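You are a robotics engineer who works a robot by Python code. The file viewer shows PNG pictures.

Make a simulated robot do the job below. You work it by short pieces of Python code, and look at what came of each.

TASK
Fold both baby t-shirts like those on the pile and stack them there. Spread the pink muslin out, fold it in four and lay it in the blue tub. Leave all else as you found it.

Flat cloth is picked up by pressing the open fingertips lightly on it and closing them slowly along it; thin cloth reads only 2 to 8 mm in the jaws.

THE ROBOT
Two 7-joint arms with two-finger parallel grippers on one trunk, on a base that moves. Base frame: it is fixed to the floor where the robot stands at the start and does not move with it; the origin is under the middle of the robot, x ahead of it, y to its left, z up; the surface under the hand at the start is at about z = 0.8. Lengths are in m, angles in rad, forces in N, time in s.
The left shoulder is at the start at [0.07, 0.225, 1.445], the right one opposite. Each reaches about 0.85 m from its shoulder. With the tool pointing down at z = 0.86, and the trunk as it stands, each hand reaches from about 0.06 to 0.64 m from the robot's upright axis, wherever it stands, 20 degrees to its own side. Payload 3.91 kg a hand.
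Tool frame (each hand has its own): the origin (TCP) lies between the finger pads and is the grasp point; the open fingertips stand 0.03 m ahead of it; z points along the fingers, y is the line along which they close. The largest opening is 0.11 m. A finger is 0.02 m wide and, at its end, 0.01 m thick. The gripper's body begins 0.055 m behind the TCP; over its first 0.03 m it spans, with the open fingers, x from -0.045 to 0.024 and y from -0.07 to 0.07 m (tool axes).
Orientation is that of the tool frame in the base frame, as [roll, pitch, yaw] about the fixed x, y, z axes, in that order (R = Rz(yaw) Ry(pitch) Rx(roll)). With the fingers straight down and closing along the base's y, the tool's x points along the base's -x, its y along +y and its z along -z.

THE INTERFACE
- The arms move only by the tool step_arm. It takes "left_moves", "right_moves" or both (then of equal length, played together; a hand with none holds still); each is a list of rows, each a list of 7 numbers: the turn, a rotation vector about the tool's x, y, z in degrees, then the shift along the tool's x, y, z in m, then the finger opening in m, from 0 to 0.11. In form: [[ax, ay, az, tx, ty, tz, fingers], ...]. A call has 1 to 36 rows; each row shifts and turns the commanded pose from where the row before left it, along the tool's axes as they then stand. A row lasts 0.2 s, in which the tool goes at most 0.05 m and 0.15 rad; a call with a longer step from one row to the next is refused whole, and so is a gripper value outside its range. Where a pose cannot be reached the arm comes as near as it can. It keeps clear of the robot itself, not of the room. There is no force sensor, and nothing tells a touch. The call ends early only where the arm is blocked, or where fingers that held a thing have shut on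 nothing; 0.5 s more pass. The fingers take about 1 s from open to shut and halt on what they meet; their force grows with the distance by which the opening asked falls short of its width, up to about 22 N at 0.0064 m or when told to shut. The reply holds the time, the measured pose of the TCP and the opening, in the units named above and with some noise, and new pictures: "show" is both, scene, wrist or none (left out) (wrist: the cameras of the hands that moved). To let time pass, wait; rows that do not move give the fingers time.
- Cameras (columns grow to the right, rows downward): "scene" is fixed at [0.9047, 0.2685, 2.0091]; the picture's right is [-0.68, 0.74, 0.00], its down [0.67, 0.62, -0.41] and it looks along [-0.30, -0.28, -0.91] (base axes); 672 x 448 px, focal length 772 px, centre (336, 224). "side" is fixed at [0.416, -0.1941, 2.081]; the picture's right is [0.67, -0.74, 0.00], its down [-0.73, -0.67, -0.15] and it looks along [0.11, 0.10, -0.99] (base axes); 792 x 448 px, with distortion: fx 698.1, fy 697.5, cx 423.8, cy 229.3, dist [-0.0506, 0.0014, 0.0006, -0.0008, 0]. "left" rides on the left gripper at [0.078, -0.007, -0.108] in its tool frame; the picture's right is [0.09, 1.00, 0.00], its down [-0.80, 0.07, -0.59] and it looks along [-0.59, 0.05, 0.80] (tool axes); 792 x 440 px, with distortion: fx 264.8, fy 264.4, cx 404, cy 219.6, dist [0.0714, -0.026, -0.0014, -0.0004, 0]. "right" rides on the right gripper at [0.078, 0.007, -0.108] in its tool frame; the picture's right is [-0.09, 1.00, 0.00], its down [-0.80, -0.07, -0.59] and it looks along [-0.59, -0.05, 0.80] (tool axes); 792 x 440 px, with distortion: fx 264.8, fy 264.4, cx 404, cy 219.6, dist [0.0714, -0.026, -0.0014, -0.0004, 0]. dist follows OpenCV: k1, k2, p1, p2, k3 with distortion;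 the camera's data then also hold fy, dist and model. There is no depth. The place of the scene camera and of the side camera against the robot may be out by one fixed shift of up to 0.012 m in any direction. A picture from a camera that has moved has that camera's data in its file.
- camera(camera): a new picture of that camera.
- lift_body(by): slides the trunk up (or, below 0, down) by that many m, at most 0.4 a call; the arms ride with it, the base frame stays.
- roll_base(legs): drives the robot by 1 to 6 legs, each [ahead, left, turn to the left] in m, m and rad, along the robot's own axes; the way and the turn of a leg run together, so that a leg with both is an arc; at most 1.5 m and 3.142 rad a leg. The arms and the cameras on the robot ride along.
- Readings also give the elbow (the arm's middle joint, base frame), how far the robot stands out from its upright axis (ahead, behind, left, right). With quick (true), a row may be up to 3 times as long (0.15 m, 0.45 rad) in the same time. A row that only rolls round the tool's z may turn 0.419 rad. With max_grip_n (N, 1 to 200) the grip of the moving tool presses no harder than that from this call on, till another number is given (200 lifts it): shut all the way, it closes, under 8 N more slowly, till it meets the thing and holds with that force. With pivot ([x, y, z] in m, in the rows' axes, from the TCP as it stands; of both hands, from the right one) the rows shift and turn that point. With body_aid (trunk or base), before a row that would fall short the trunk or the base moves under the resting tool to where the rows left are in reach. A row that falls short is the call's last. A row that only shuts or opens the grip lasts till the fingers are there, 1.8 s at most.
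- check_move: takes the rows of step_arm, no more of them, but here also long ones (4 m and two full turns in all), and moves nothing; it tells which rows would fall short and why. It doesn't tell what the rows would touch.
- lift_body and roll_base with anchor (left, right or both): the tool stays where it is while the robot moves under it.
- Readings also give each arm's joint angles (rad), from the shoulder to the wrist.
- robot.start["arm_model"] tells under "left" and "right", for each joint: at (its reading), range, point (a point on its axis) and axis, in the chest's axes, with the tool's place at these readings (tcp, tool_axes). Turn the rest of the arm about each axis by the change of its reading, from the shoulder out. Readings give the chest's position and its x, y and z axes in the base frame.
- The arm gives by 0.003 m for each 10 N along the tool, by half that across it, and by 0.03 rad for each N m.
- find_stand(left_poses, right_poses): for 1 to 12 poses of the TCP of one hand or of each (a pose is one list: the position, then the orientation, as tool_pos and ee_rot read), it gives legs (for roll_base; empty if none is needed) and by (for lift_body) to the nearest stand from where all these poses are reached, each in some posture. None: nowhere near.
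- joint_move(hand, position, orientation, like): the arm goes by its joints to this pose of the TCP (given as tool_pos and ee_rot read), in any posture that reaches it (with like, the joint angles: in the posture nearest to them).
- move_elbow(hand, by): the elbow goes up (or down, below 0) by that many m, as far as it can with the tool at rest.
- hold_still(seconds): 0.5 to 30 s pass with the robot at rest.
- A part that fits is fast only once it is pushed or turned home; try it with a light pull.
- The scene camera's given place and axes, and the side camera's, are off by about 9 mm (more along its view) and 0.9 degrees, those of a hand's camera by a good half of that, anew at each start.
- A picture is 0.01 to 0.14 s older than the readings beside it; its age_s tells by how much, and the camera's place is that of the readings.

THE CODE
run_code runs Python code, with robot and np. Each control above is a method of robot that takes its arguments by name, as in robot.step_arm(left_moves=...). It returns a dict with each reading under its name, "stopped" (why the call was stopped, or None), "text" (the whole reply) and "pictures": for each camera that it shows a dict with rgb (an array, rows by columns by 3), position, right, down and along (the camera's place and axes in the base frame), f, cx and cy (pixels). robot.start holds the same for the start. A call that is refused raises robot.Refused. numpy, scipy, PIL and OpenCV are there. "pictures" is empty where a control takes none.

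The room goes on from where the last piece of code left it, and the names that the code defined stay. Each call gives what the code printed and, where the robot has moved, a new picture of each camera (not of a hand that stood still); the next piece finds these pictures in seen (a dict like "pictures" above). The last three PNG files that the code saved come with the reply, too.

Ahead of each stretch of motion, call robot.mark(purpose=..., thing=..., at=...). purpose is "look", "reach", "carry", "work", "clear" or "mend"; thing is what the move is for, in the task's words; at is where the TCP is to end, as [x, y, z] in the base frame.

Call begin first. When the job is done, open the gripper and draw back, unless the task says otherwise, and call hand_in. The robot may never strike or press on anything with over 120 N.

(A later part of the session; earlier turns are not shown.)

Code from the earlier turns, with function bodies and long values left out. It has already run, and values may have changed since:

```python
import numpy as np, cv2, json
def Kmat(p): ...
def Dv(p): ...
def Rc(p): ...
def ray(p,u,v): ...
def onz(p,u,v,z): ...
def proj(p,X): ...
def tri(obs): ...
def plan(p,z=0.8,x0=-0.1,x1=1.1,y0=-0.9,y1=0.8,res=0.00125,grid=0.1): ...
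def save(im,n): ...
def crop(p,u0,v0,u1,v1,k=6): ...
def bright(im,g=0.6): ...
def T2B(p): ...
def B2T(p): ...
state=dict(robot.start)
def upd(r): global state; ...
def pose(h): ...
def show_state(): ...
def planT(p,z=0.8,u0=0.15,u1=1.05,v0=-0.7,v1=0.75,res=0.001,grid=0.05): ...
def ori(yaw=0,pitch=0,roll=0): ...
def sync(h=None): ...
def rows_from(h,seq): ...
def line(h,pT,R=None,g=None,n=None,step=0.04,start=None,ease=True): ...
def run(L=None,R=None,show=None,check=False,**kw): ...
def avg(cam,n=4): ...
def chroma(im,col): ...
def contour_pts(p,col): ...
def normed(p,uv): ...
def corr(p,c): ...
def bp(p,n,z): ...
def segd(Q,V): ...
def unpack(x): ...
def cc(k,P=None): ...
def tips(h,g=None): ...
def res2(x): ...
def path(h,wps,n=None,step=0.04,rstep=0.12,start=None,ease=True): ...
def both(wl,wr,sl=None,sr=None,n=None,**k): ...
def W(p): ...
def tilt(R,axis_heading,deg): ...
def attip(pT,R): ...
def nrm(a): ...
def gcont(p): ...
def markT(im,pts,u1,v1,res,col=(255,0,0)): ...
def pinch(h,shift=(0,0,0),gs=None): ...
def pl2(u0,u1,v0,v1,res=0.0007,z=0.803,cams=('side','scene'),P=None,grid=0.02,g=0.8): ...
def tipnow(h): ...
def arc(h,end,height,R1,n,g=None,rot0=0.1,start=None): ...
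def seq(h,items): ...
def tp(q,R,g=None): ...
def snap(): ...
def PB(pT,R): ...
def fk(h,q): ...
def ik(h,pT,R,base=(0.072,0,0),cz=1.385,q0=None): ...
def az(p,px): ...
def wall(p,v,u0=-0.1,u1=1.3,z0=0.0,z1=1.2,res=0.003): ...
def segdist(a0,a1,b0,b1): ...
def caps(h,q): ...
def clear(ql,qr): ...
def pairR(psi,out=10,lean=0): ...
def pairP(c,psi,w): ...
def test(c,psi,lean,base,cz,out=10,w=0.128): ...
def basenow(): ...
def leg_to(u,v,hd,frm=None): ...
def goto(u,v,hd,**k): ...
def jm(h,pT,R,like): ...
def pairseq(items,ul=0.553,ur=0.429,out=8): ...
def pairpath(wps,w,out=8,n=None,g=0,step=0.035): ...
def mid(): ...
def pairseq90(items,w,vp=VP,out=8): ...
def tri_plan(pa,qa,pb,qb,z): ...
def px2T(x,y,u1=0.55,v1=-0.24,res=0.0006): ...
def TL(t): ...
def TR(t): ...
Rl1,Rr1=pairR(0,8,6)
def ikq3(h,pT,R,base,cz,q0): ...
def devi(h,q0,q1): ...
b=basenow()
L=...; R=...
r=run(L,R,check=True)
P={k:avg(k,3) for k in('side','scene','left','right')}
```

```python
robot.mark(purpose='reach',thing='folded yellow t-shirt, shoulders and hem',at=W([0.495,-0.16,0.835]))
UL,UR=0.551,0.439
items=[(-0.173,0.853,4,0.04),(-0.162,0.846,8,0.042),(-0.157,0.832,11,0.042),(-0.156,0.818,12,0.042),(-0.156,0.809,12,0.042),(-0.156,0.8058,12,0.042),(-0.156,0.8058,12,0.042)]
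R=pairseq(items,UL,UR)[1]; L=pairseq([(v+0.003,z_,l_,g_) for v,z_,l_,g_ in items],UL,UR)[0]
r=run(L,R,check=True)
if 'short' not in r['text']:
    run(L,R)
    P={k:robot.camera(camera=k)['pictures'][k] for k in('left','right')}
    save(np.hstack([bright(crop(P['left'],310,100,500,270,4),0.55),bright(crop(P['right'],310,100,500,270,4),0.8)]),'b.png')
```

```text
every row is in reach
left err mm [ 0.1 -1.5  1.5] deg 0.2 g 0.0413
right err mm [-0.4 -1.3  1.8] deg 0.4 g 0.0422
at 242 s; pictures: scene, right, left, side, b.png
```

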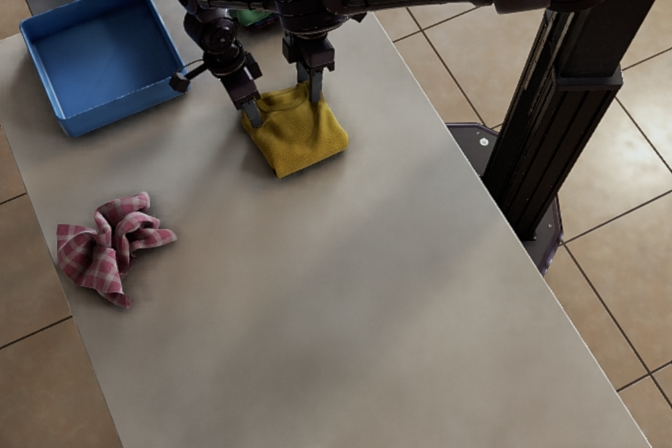

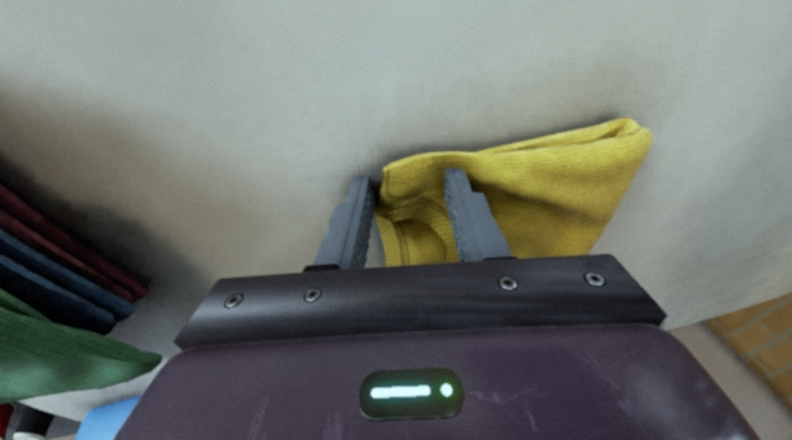

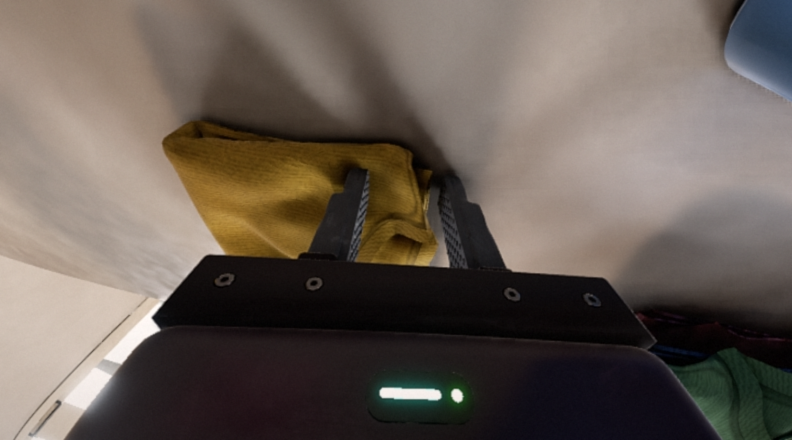

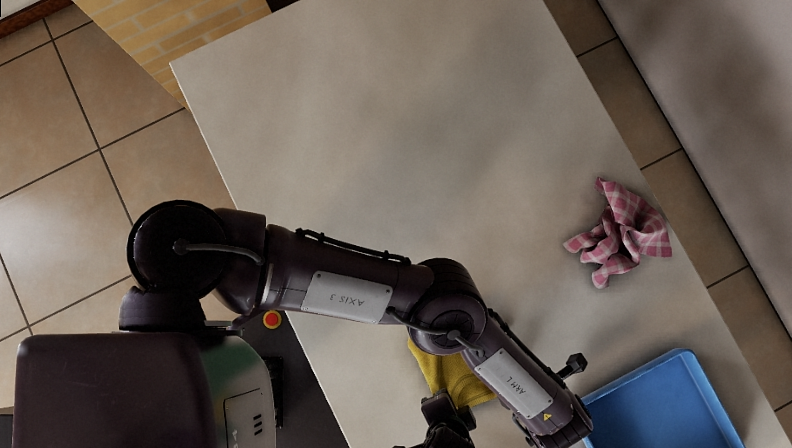

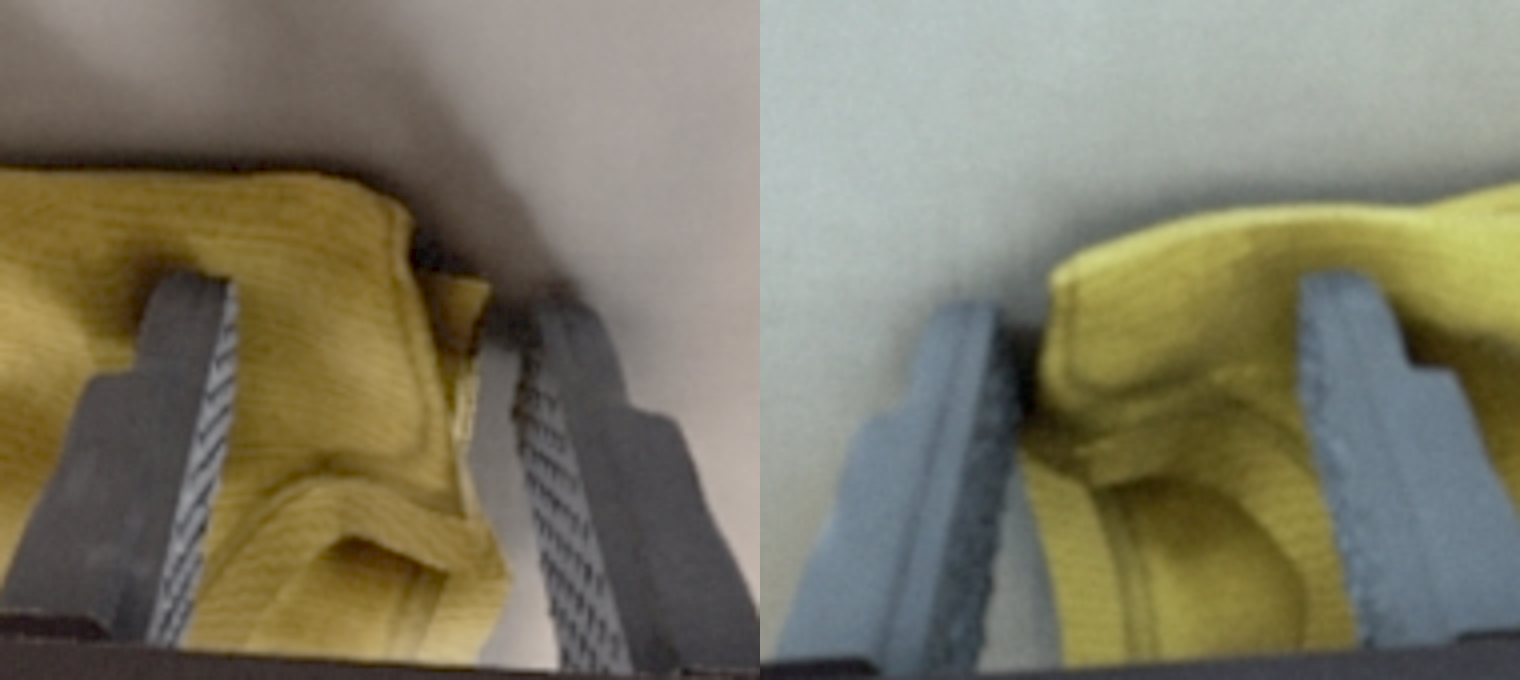

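```python
run(pinch('left',[0,0.008,-0.002]),pinch('right',[0,0.008,-0.002]))
robot.mark(purpose='carry',thing='folded yellow t-shirt to the pile',at=W([0.44,-0.397,0.905]))
if min(state['left_grip_width'],state['right_grip_width'])>0.004:
    L,R=pairseq([(-0.146,0.815,11,0),(-0.142,0.832,9,0),(-0.135,0.852,6,0)],UL+0.001,UR-0.001); run(L,R); show_state()
P={k:avg(k,2) for k in('left','right')}
save(np.hstack([bright(crop(P['left'],310,100,500,270,4),0.55),bright(crop(P['right'],310,100,500,270,4),0.8)]),'a.png')
```

```text
left err mm [-0.3 -3.3  2.9] deg 0.4 g 0.0067
right err mm [ 0.6 -2.4  3.1] deg 0.3 g 0.0077
left err mm [-0.3 -0.7  0.5] deg 0.2 g 0.0055
right err mm [-0.1 -1.   0.6] deg 0.3 g 0.0072
left T [ 0.5559 -0.1388  0.882 ] z [-0.14  0.11 -0.98] y [ 0.   -0.99 -0.11] g 0.0055 elbowT [0.54 0.07 1.31] [1.339, 0.168, -2.093, 1.155, -1.087, 0.127, -0.084]
right T [ 0.4338 -0.1391  0.8821] z [ 0.13  0.1  -0.99] y [0.   0.99 0.1 ] g 0.0072 elbowT [ 0.06 -0.25  1.08] [-0.096, 0.049, -0.604, 1.695, -0.426, -1.419, 0.606]
t 245.8 baseT [ 0.108 -0.017  0.   ] -0.429 chest z 1.3846 stopped None
at 246 s; pictures: scene, right, left, side, a.png
```

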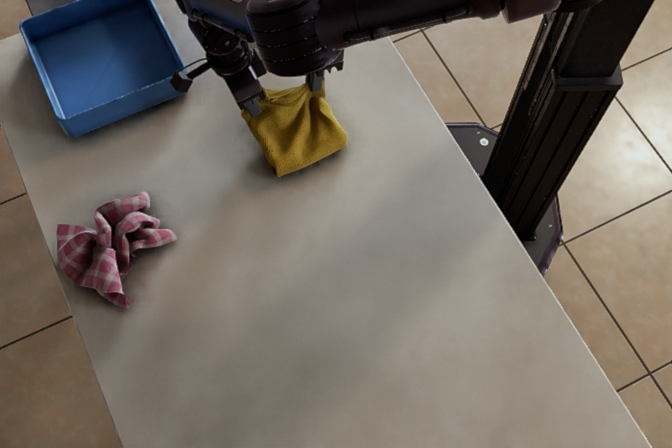

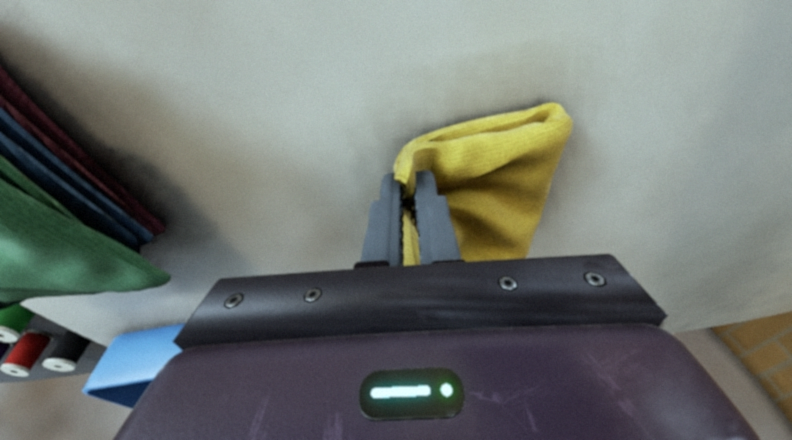

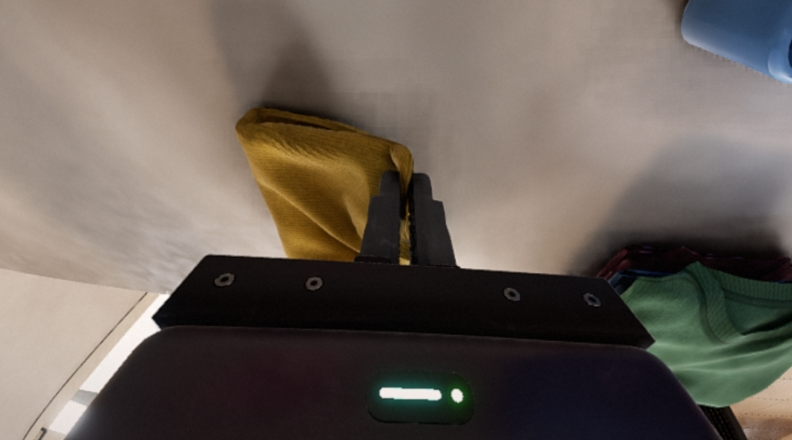

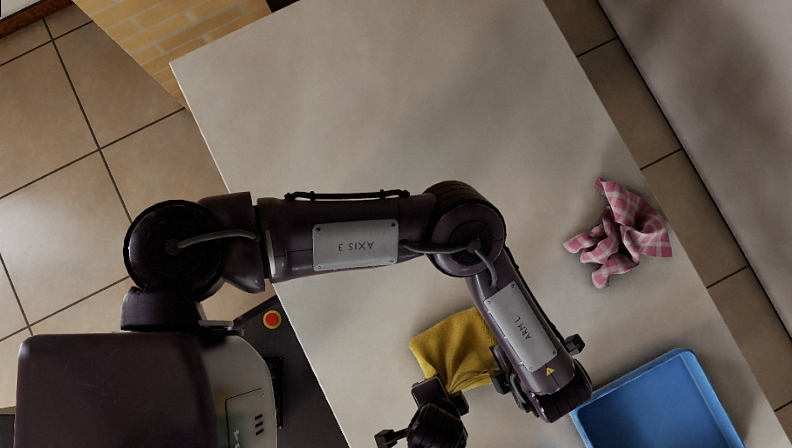

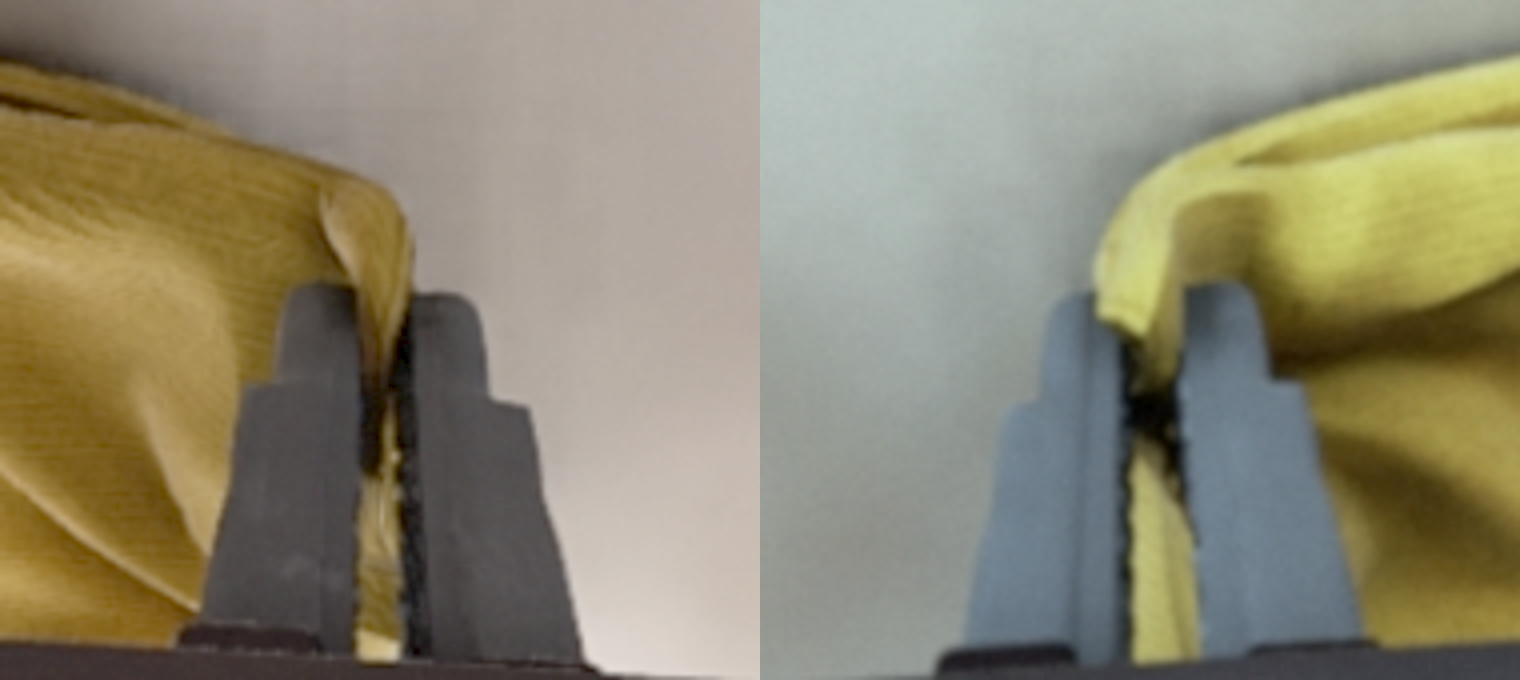

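```python
upd(robot.lift_body(by=0.06)); sync(); c=mid(); WP=0.117
L,R=pairpath([(c,0,6),([0.475,-0.135,1.0],12,3),([0.425,-0.175,1.028],50,0),([0.365,-0.212,1.03],90,0)],WP)
r=run(L,R,check=True)
if 'short' not in r['text']:
    run(L,R)
    if min(state['left_grip_width'],state['right_grip_width'])>0.003:
        b=basenow(); goto(b[0]-0.038,b[1]-0.183,np.degrees(b[2]))
show_state(); print(mid())
P={k:avg(k,2) for k in('left','right')}
save(np.hstack([bright(planT(cc(k,P),0.86,0.25,0.55,-0.54,-0.24,0.0005,0.02),0.7) for k in('left','right')]),'a.png')
```

```text
every row is in reach
left err mm [-0.6 -0.8  0.5] deg 0.3 g 0.0053
right err mm [-0.9  0.4  0.4] deg 0.4 g 0.0067
base [ 0.062 -0.203 -0.435] None
left T [ 0.324  -0.3378  1.0601] z [-0.   -0.14 -0.99] y [ 1. -0. -0.] g 0.0053 elbowT [ 0.51 -0.09  1.38] [1.382, 0.284, -1.857, 2.066, -1.23, -0.401, 2.161]
right T [ 0.3239 -0.4616  1.0597] z [ 0.    0.14 -0.99] y [-1. -0. -0.] g 0.0067 elbowT [ 0.16 -0.71  1.41] [1.459, 0.78, -1.899, 2.098, -1.143, -0.185, 0.829]
t 256.7 baseT [ 0.062 -0.203  0.   ] -0.435 chest z 1.4446 stopped None
[ 0.32395318 -0.3996718   1.03019371]
at 257 s; pictures: scene, right, left, side, a.png
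```

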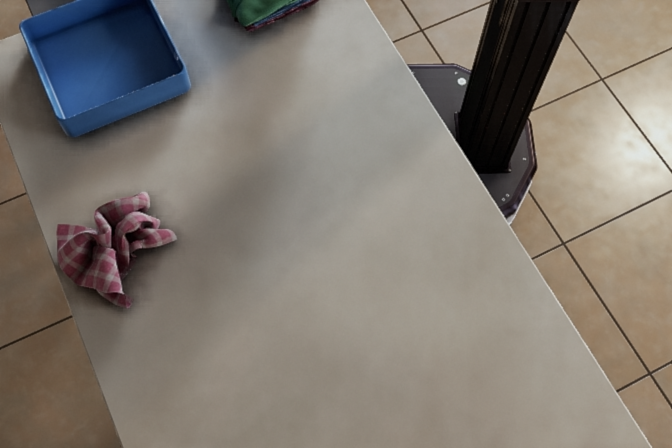

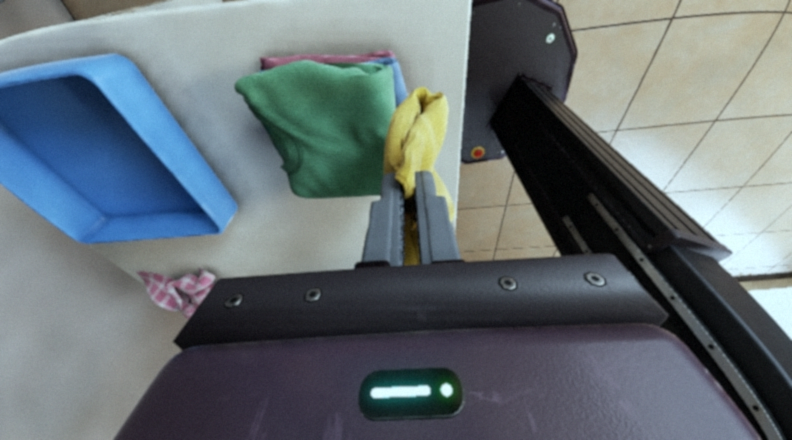

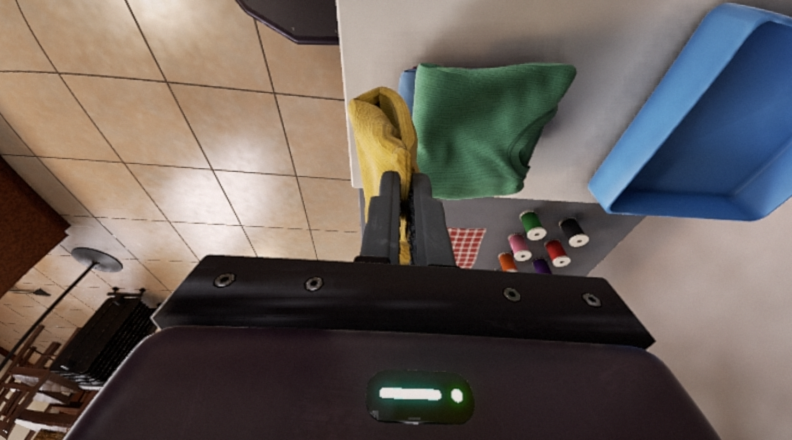

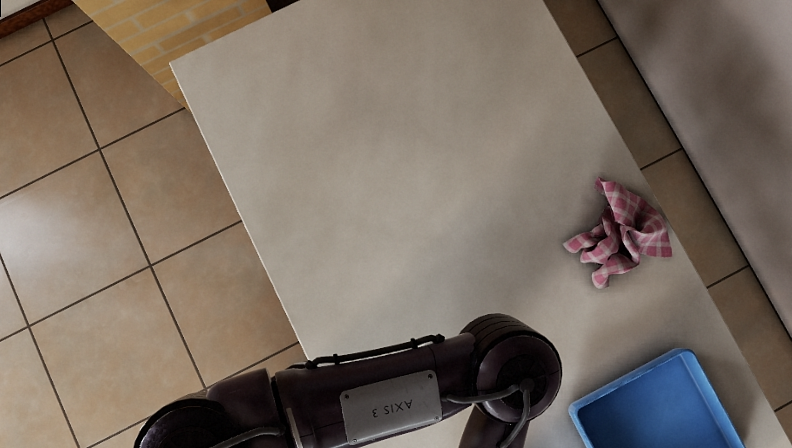

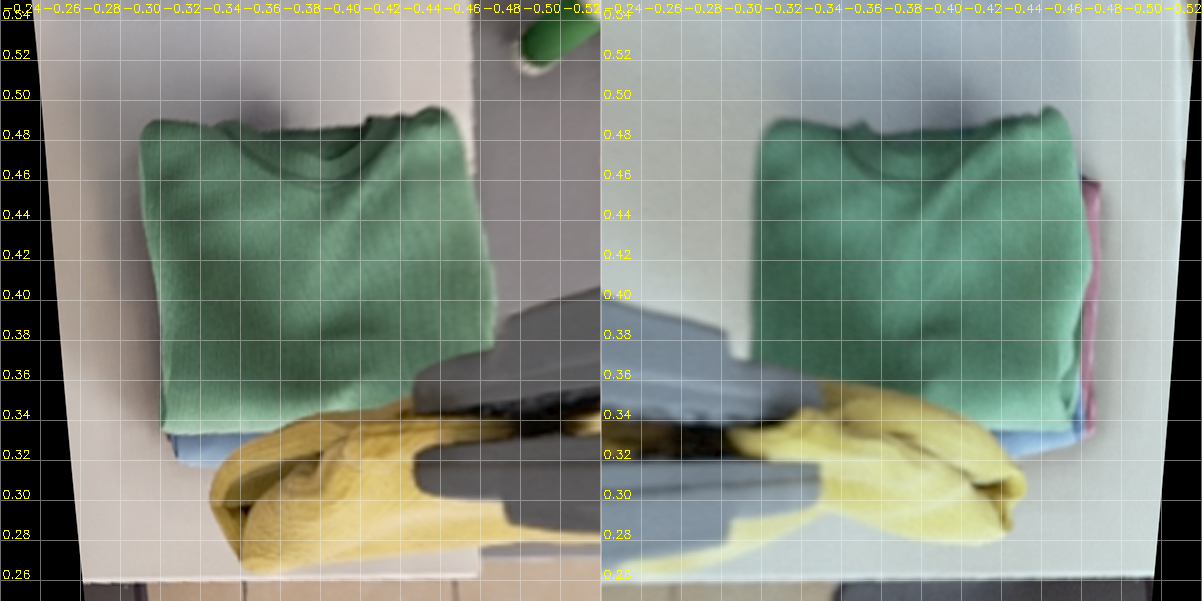

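```python
c=mid(); VP=-0.399
for lean in(16,10,5):
    L,R=pairpath([(c,90,0),([0.361,VP,1.0],90,0),([0.40,VP,0.969],90,lean*0.3),([0.43,VP,0.928],90,lean*0.65),([0.444,VP,0.882],90,lean)],WP,step=0.018)
    r=run(L,R,check=True)
    if 'short' not in r['text']: run(L,R); print(lean); break
show_state()
P={k:avg(k,2) for k in('left','right')}
save(np.hstack([bright(planT(cc(k,P),0.875,0.25,0.55,-0.54,-0.24,0.0005,0.02),0.7) for k in('left','right')]),'a.png')
```

```text
every row is in reach
left err mm [0.6 1.6 0.2] deg 0.4 g 0.005
right err mm [0.6 1.1 0.2] deg 0.3 g 0.0067
16
left T [ 0.4528 -0.3347  0.9108] z [-0.27 -0.14 -0.95] y [ 0.96 -0.   -0.27] g 0.005 elbowT [ 0.5  -0.06  1.33] [1.173, 0.356, -1.955, 1.333, -0.876, 0.047, 1.417]
right T [ 0.4527 -0.4606  0.9108] z [-0.27  0.14 -0.95] y [-0.96  0.    0.27] g 0.0067 elbowT [ 0.29 -0.55  1.33] [1.197, 0.054, -2.023, 0.81, -1.175, 0.262, 0.412]
t 261.0 baseT [ 0.062 -0.203  0.   ] -0.435 chest z 1.4442 stopped None
at 264 s; pictures: scene, right, left, side, a.png
```

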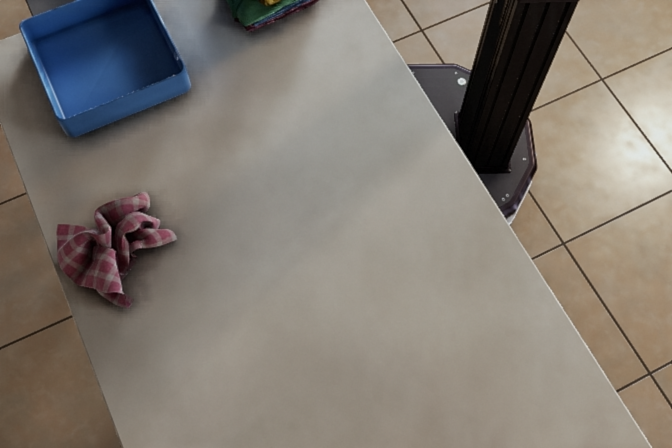

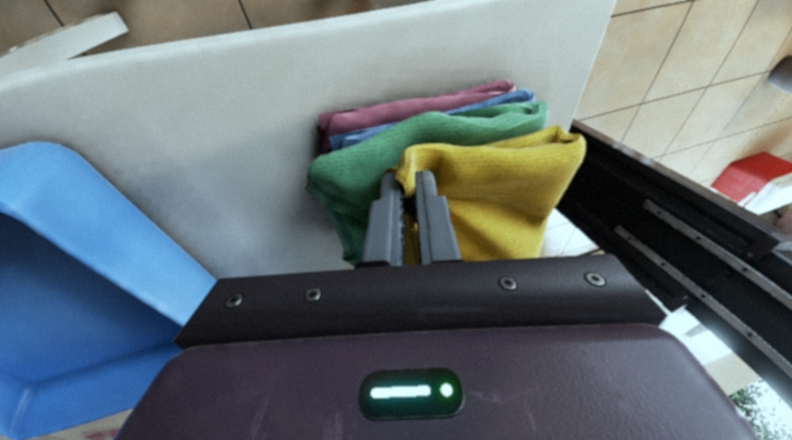

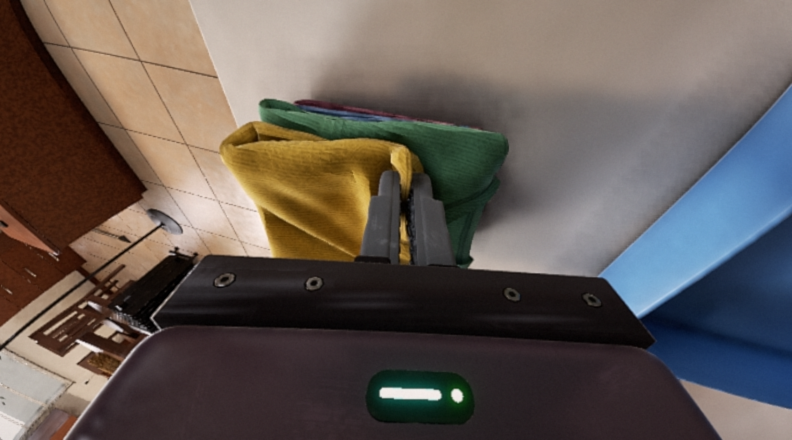

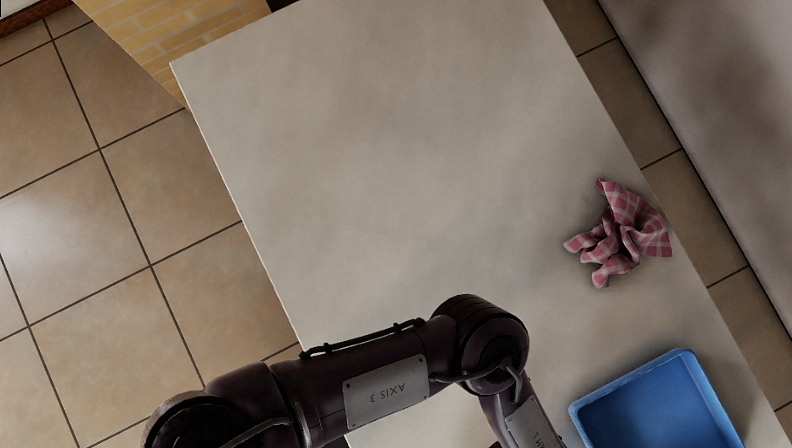

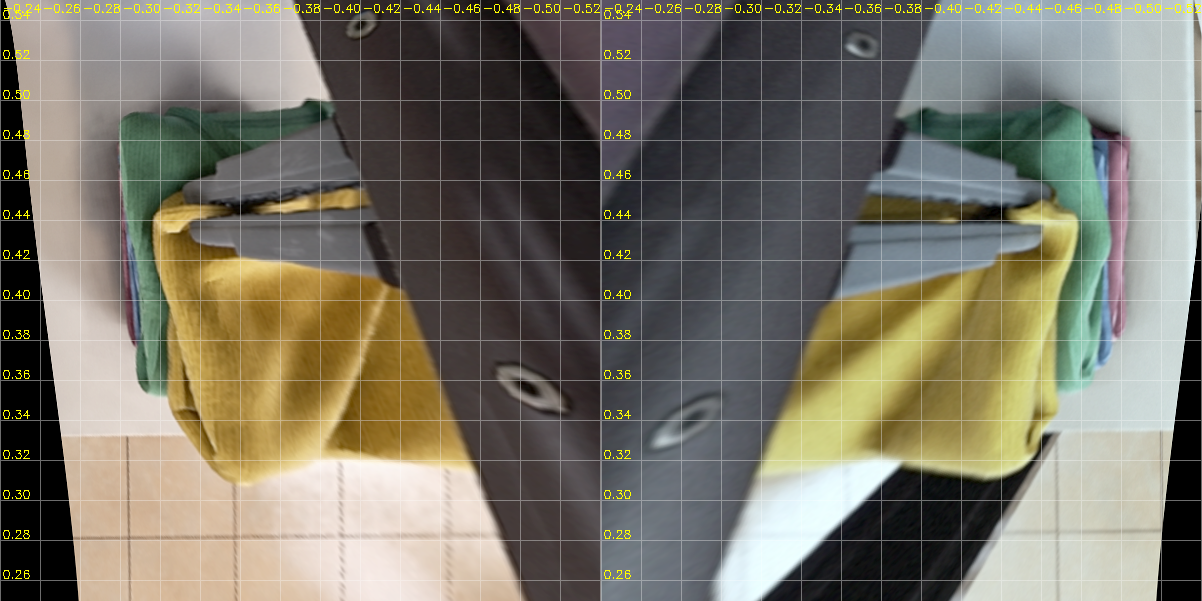

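```python
import inspect
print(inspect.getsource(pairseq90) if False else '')
print(VP,WP)
show_state()
L,R=pairseq90([(0.445,0.880,15,0),(0.445,0.879,15,0.024),(0.445,0.879,14,0.026),(0.448,0.880,13,0.026),(0.456,0.881,10,0.026),(0.467,0.883,7,0.026),(0.479,0.887,3,0.026),(0.488,0.897,0,0.026),(0.488,0.915,0,0.026),(0.476,0.94,0,0.026),(0.456,0.96,0,0.026)],WP,vp=VP)
r=run(L,R,check=True)
print(r['text'][:600])
print(np.round(L,3)); print(np.round(R,3))
```

```text
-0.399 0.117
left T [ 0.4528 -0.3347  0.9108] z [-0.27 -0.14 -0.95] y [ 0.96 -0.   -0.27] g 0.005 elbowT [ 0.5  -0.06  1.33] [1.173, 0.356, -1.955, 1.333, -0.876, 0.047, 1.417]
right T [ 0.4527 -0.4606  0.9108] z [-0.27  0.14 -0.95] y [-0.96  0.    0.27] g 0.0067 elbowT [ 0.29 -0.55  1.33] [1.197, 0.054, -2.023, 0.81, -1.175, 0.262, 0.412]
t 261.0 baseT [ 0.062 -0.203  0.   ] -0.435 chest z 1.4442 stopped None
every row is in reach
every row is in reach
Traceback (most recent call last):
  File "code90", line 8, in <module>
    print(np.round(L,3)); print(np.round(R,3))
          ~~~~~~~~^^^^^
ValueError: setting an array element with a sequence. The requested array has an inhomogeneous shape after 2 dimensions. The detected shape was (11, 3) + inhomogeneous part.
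at 266 s; pictures: scene, side
```

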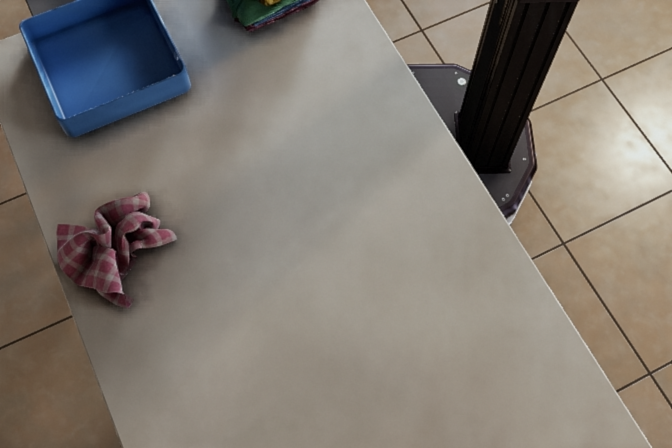

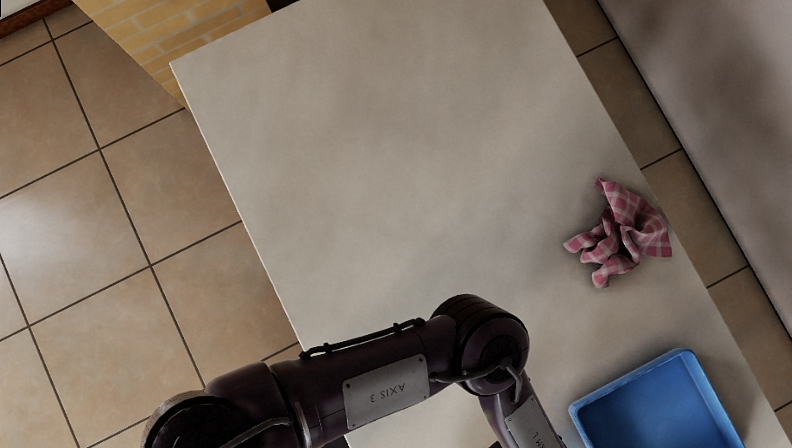

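```python
robot.mark(purpose='clear',thing='yellow baby t-shirt',at=W([0.456,VP+0.06,0.99]))
r=run(L,R)
show_state()
P=snap()
print(P.keys())
a=planT('left',0.885,0.25,0.60,-0.55,-0.25,0.0007,0.05) if False else None
import inspect
```

```text
left err mm [-0.3  0.9 -0.4] deg 0.2 g 0.0262
right err mm [-0.1  0.6  0.5] deg 0.1 g 0.0257
left T [ 0.4557 -0.3354  0.9893] z [-0.   -0.14 -0.99] y [ 1. -0. -0.] g 0.0262 elbowT [ 0.51 -0.04  1.37] [1.346, 0.431, -1.95, 1.71, -0.977, -0.283, 1.648]
right T [ 0.4559 -0.4611  0.9902] z [-0.    0.14 -0.99] y [-1.  0.  0.] g 0.0257 elbowT [ 0.24 -0.64  1.38] [1.358, 0.41, -1.908, 1.459, -1.049, -0.038, 0.611]
t 269.9 baseT [ 0.062 -0.203  0.   ] -0.435 chest z 1.4437 stopped None
dict_keys(['side', 'scene'])
at 270 s; pictures: scene, right, left, side
```

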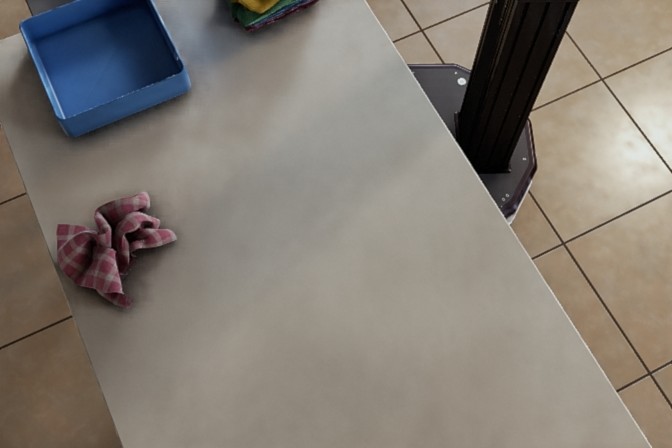

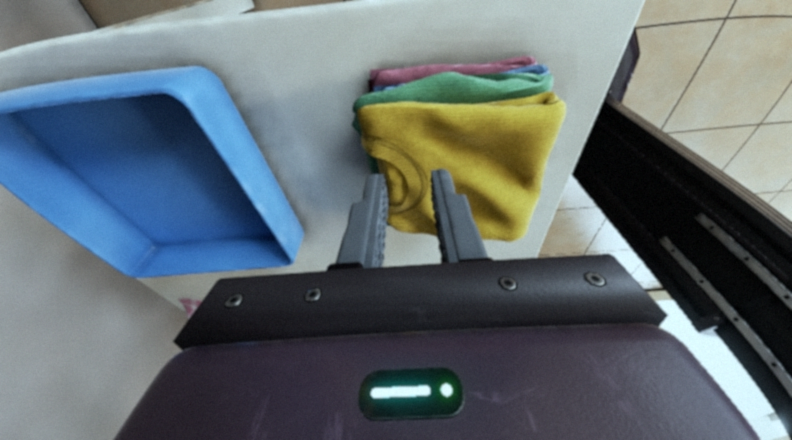

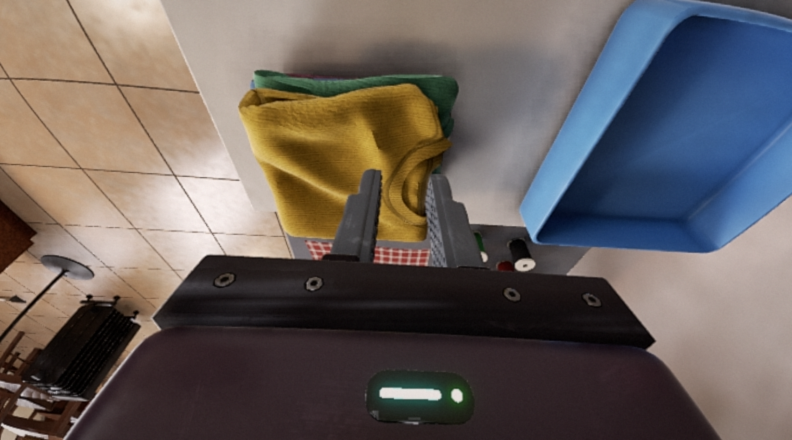

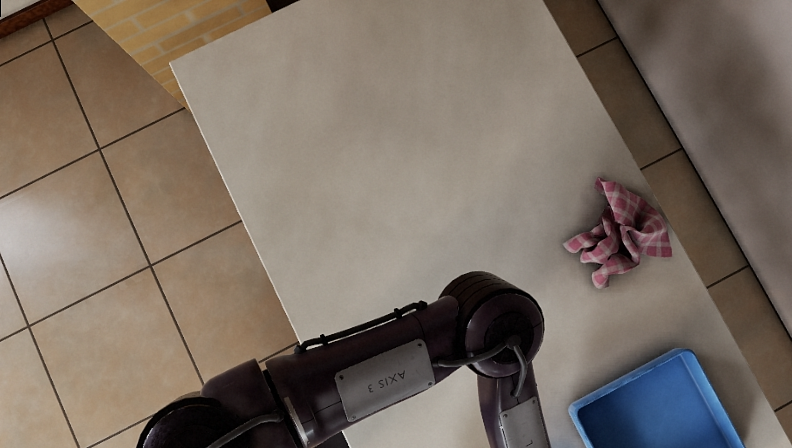

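```python
from PIL import Image
Pl=avg('left',3); Pr=avg('right',3)
PP={'left':Pl,'right':Pr}
cl=cc('left',PP); cr=cc('right',PP)
a=planT(cl,0.88,0.27,0.55,-0.55,-0.25,0.0005,0.05); b=planT(cr,0.88,0.27,0.55,-0.55,-0.25,0.0005,0.05)
print(type(a))
save(np.hstack([np.array(a),np.array(b)]),'a.png')
save(np.hstack([np.array(crop(Pl,220,40,480,260,3)),np.array(crop(Pr,330,40,590,260,3))]),'b.png')
```

```text
<class 'numpy.ndarray'>
at 270 s; pictures: a.png, b.png
```

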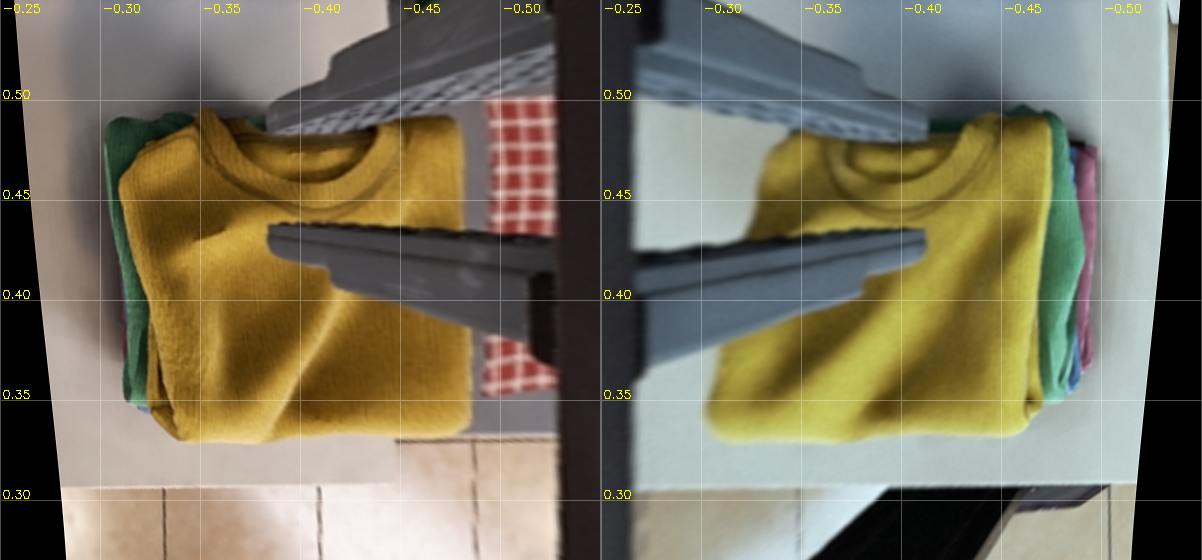

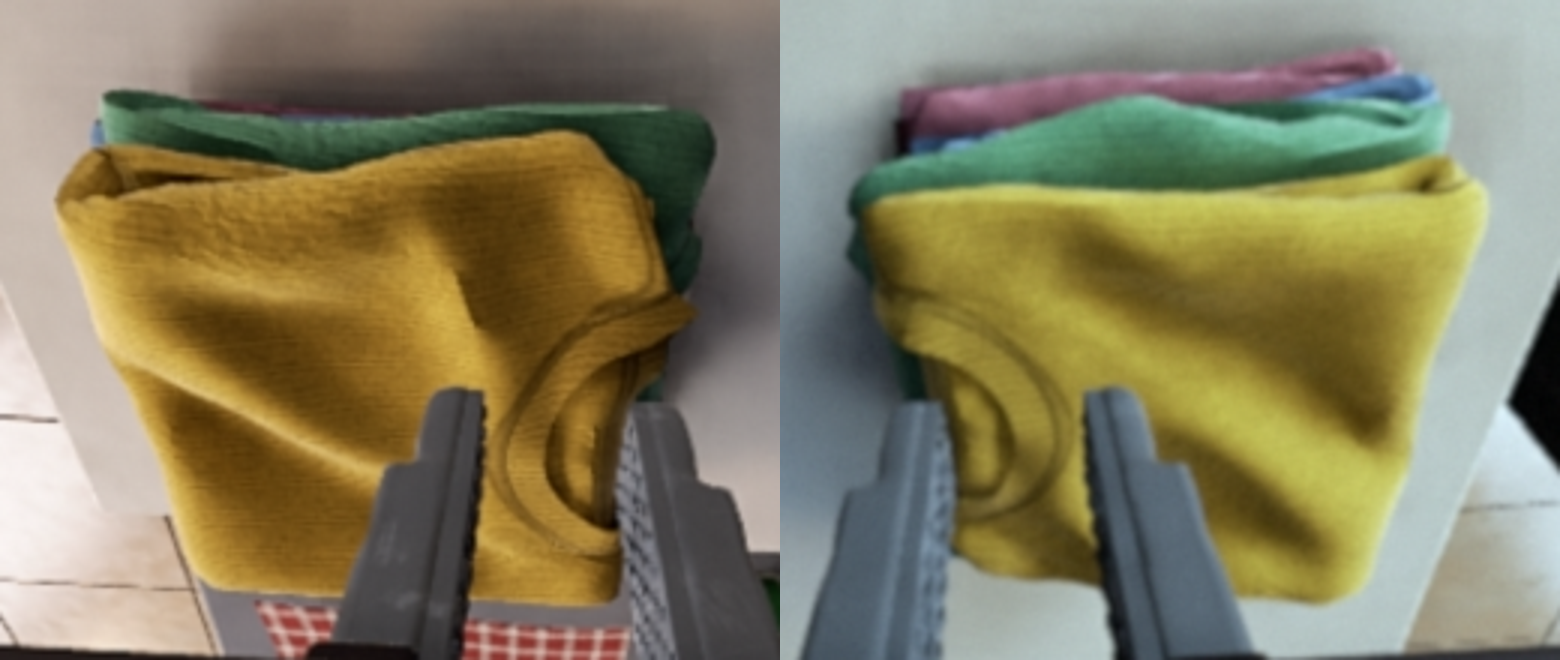

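```python
P={'side':avg('side',8),'scene':avg('scene',8)}
a=crop(P['side'],550,165,690,300,7); b=crop(P['scene'],45,180,185,315,7)
save(bright(np.array(a)) if False else a,'a.png'); save(b,'b.png')
im=pl2(0.72,1.0,-0.14,0.14,0.0004,0.805,P=P,grid=0.02)
save(im,'c.png')
```

```text
at 270 s; pictures: a.png, b.png, c.png
```

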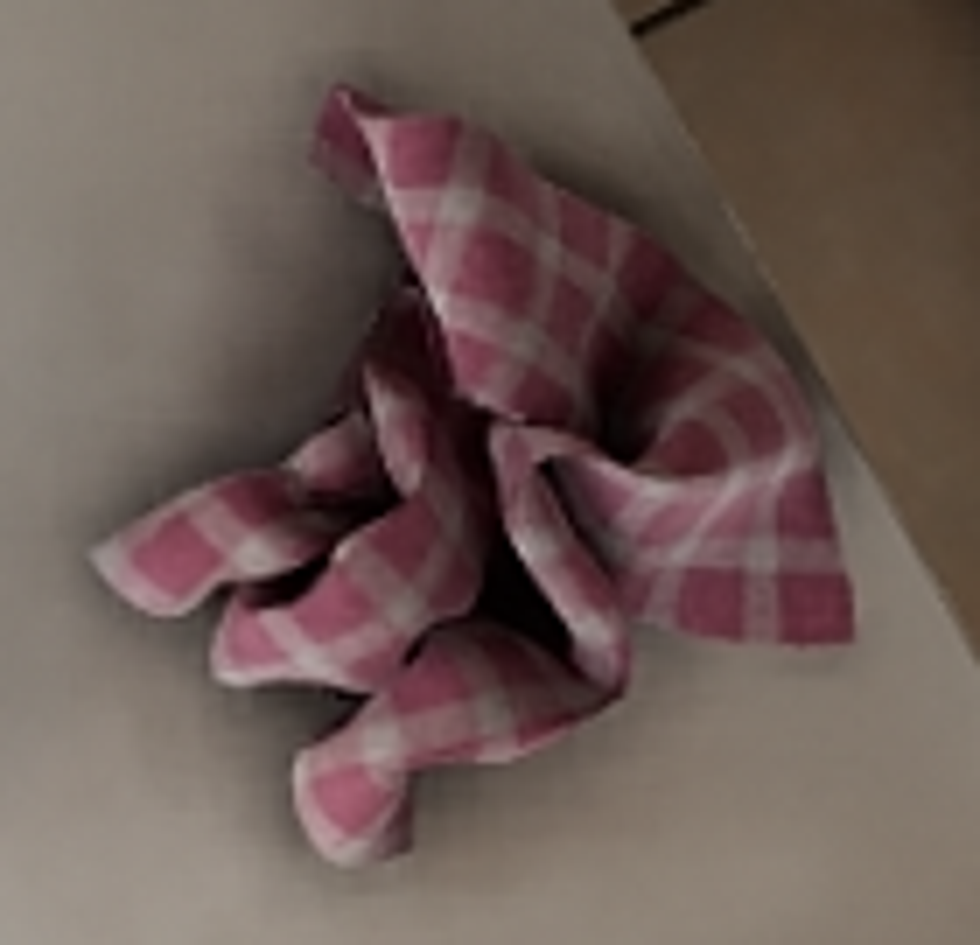

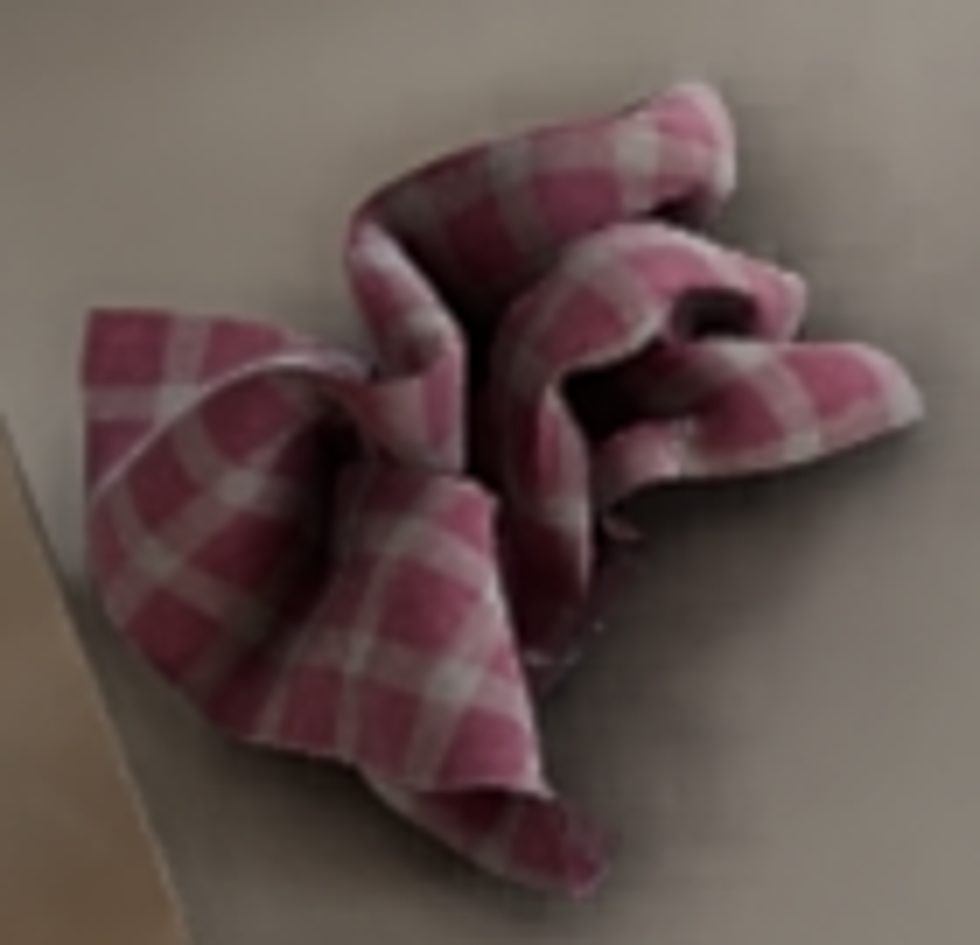

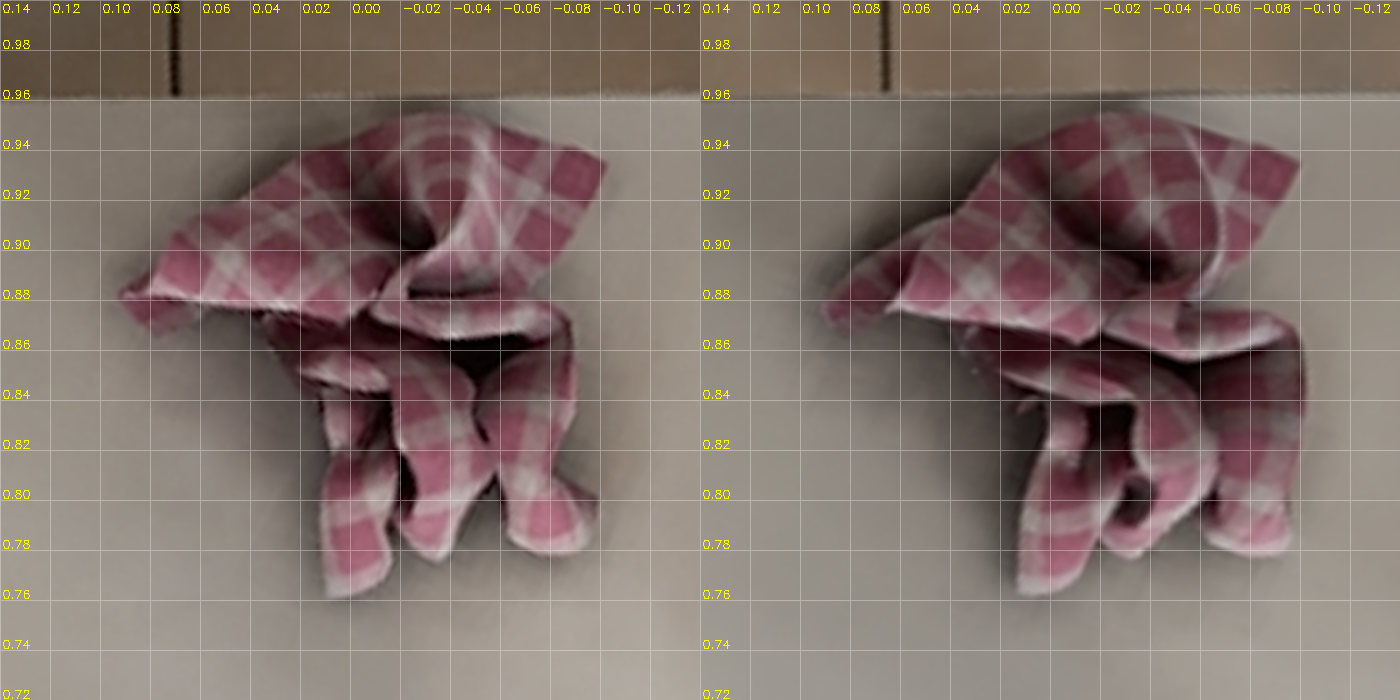

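```python
print(r['text'])
print(robot.start['text'][:2500])
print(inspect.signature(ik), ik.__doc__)
print(ik('right',np.array([0.93,-0.095,0.83]),ori(0),base=(0.2,0,0),cz=1.3))
print(ik('right',np.array([0.63,-0.095,0.83]),ori(0),base=(0.1,0,0),cz=1.3))
```

```text
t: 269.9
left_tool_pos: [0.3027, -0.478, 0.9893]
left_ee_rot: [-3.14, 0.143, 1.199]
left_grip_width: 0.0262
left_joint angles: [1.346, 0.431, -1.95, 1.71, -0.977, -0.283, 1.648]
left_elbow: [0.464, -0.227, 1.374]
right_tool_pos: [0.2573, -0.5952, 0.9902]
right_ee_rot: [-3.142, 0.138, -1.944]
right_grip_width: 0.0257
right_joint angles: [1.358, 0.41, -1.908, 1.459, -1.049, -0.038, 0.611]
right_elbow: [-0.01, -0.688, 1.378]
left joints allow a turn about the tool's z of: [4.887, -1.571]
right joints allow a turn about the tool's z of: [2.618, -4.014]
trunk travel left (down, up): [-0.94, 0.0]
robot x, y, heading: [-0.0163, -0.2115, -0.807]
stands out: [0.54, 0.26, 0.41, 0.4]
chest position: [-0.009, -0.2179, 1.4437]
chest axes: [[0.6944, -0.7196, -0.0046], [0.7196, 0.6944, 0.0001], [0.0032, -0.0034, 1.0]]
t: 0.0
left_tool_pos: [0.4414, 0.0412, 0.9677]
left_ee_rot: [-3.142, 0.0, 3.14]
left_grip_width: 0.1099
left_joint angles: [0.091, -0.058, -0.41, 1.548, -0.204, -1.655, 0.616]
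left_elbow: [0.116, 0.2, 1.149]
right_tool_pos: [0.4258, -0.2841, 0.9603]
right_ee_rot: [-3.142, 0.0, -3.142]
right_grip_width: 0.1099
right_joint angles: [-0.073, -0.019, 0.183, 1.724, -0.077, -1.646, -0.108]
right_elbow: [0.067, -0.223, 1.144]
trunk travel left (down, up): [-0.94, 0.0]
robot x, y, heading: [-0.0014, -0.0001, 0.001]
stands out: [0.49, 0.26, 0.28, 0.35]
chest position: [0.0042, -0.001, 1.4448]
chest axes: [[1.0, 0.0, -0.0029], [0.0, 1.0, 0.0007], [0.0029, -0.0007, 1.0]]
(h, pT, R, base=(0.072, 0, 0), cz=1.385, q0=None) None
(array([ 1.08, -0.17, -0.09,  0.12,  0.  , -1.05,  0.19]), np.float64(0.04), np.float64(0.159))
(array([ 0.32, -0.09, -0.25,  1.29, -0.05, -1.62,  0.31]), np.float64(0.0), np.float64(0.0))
at 270 s; pictures: none, as the robot has not moved
```

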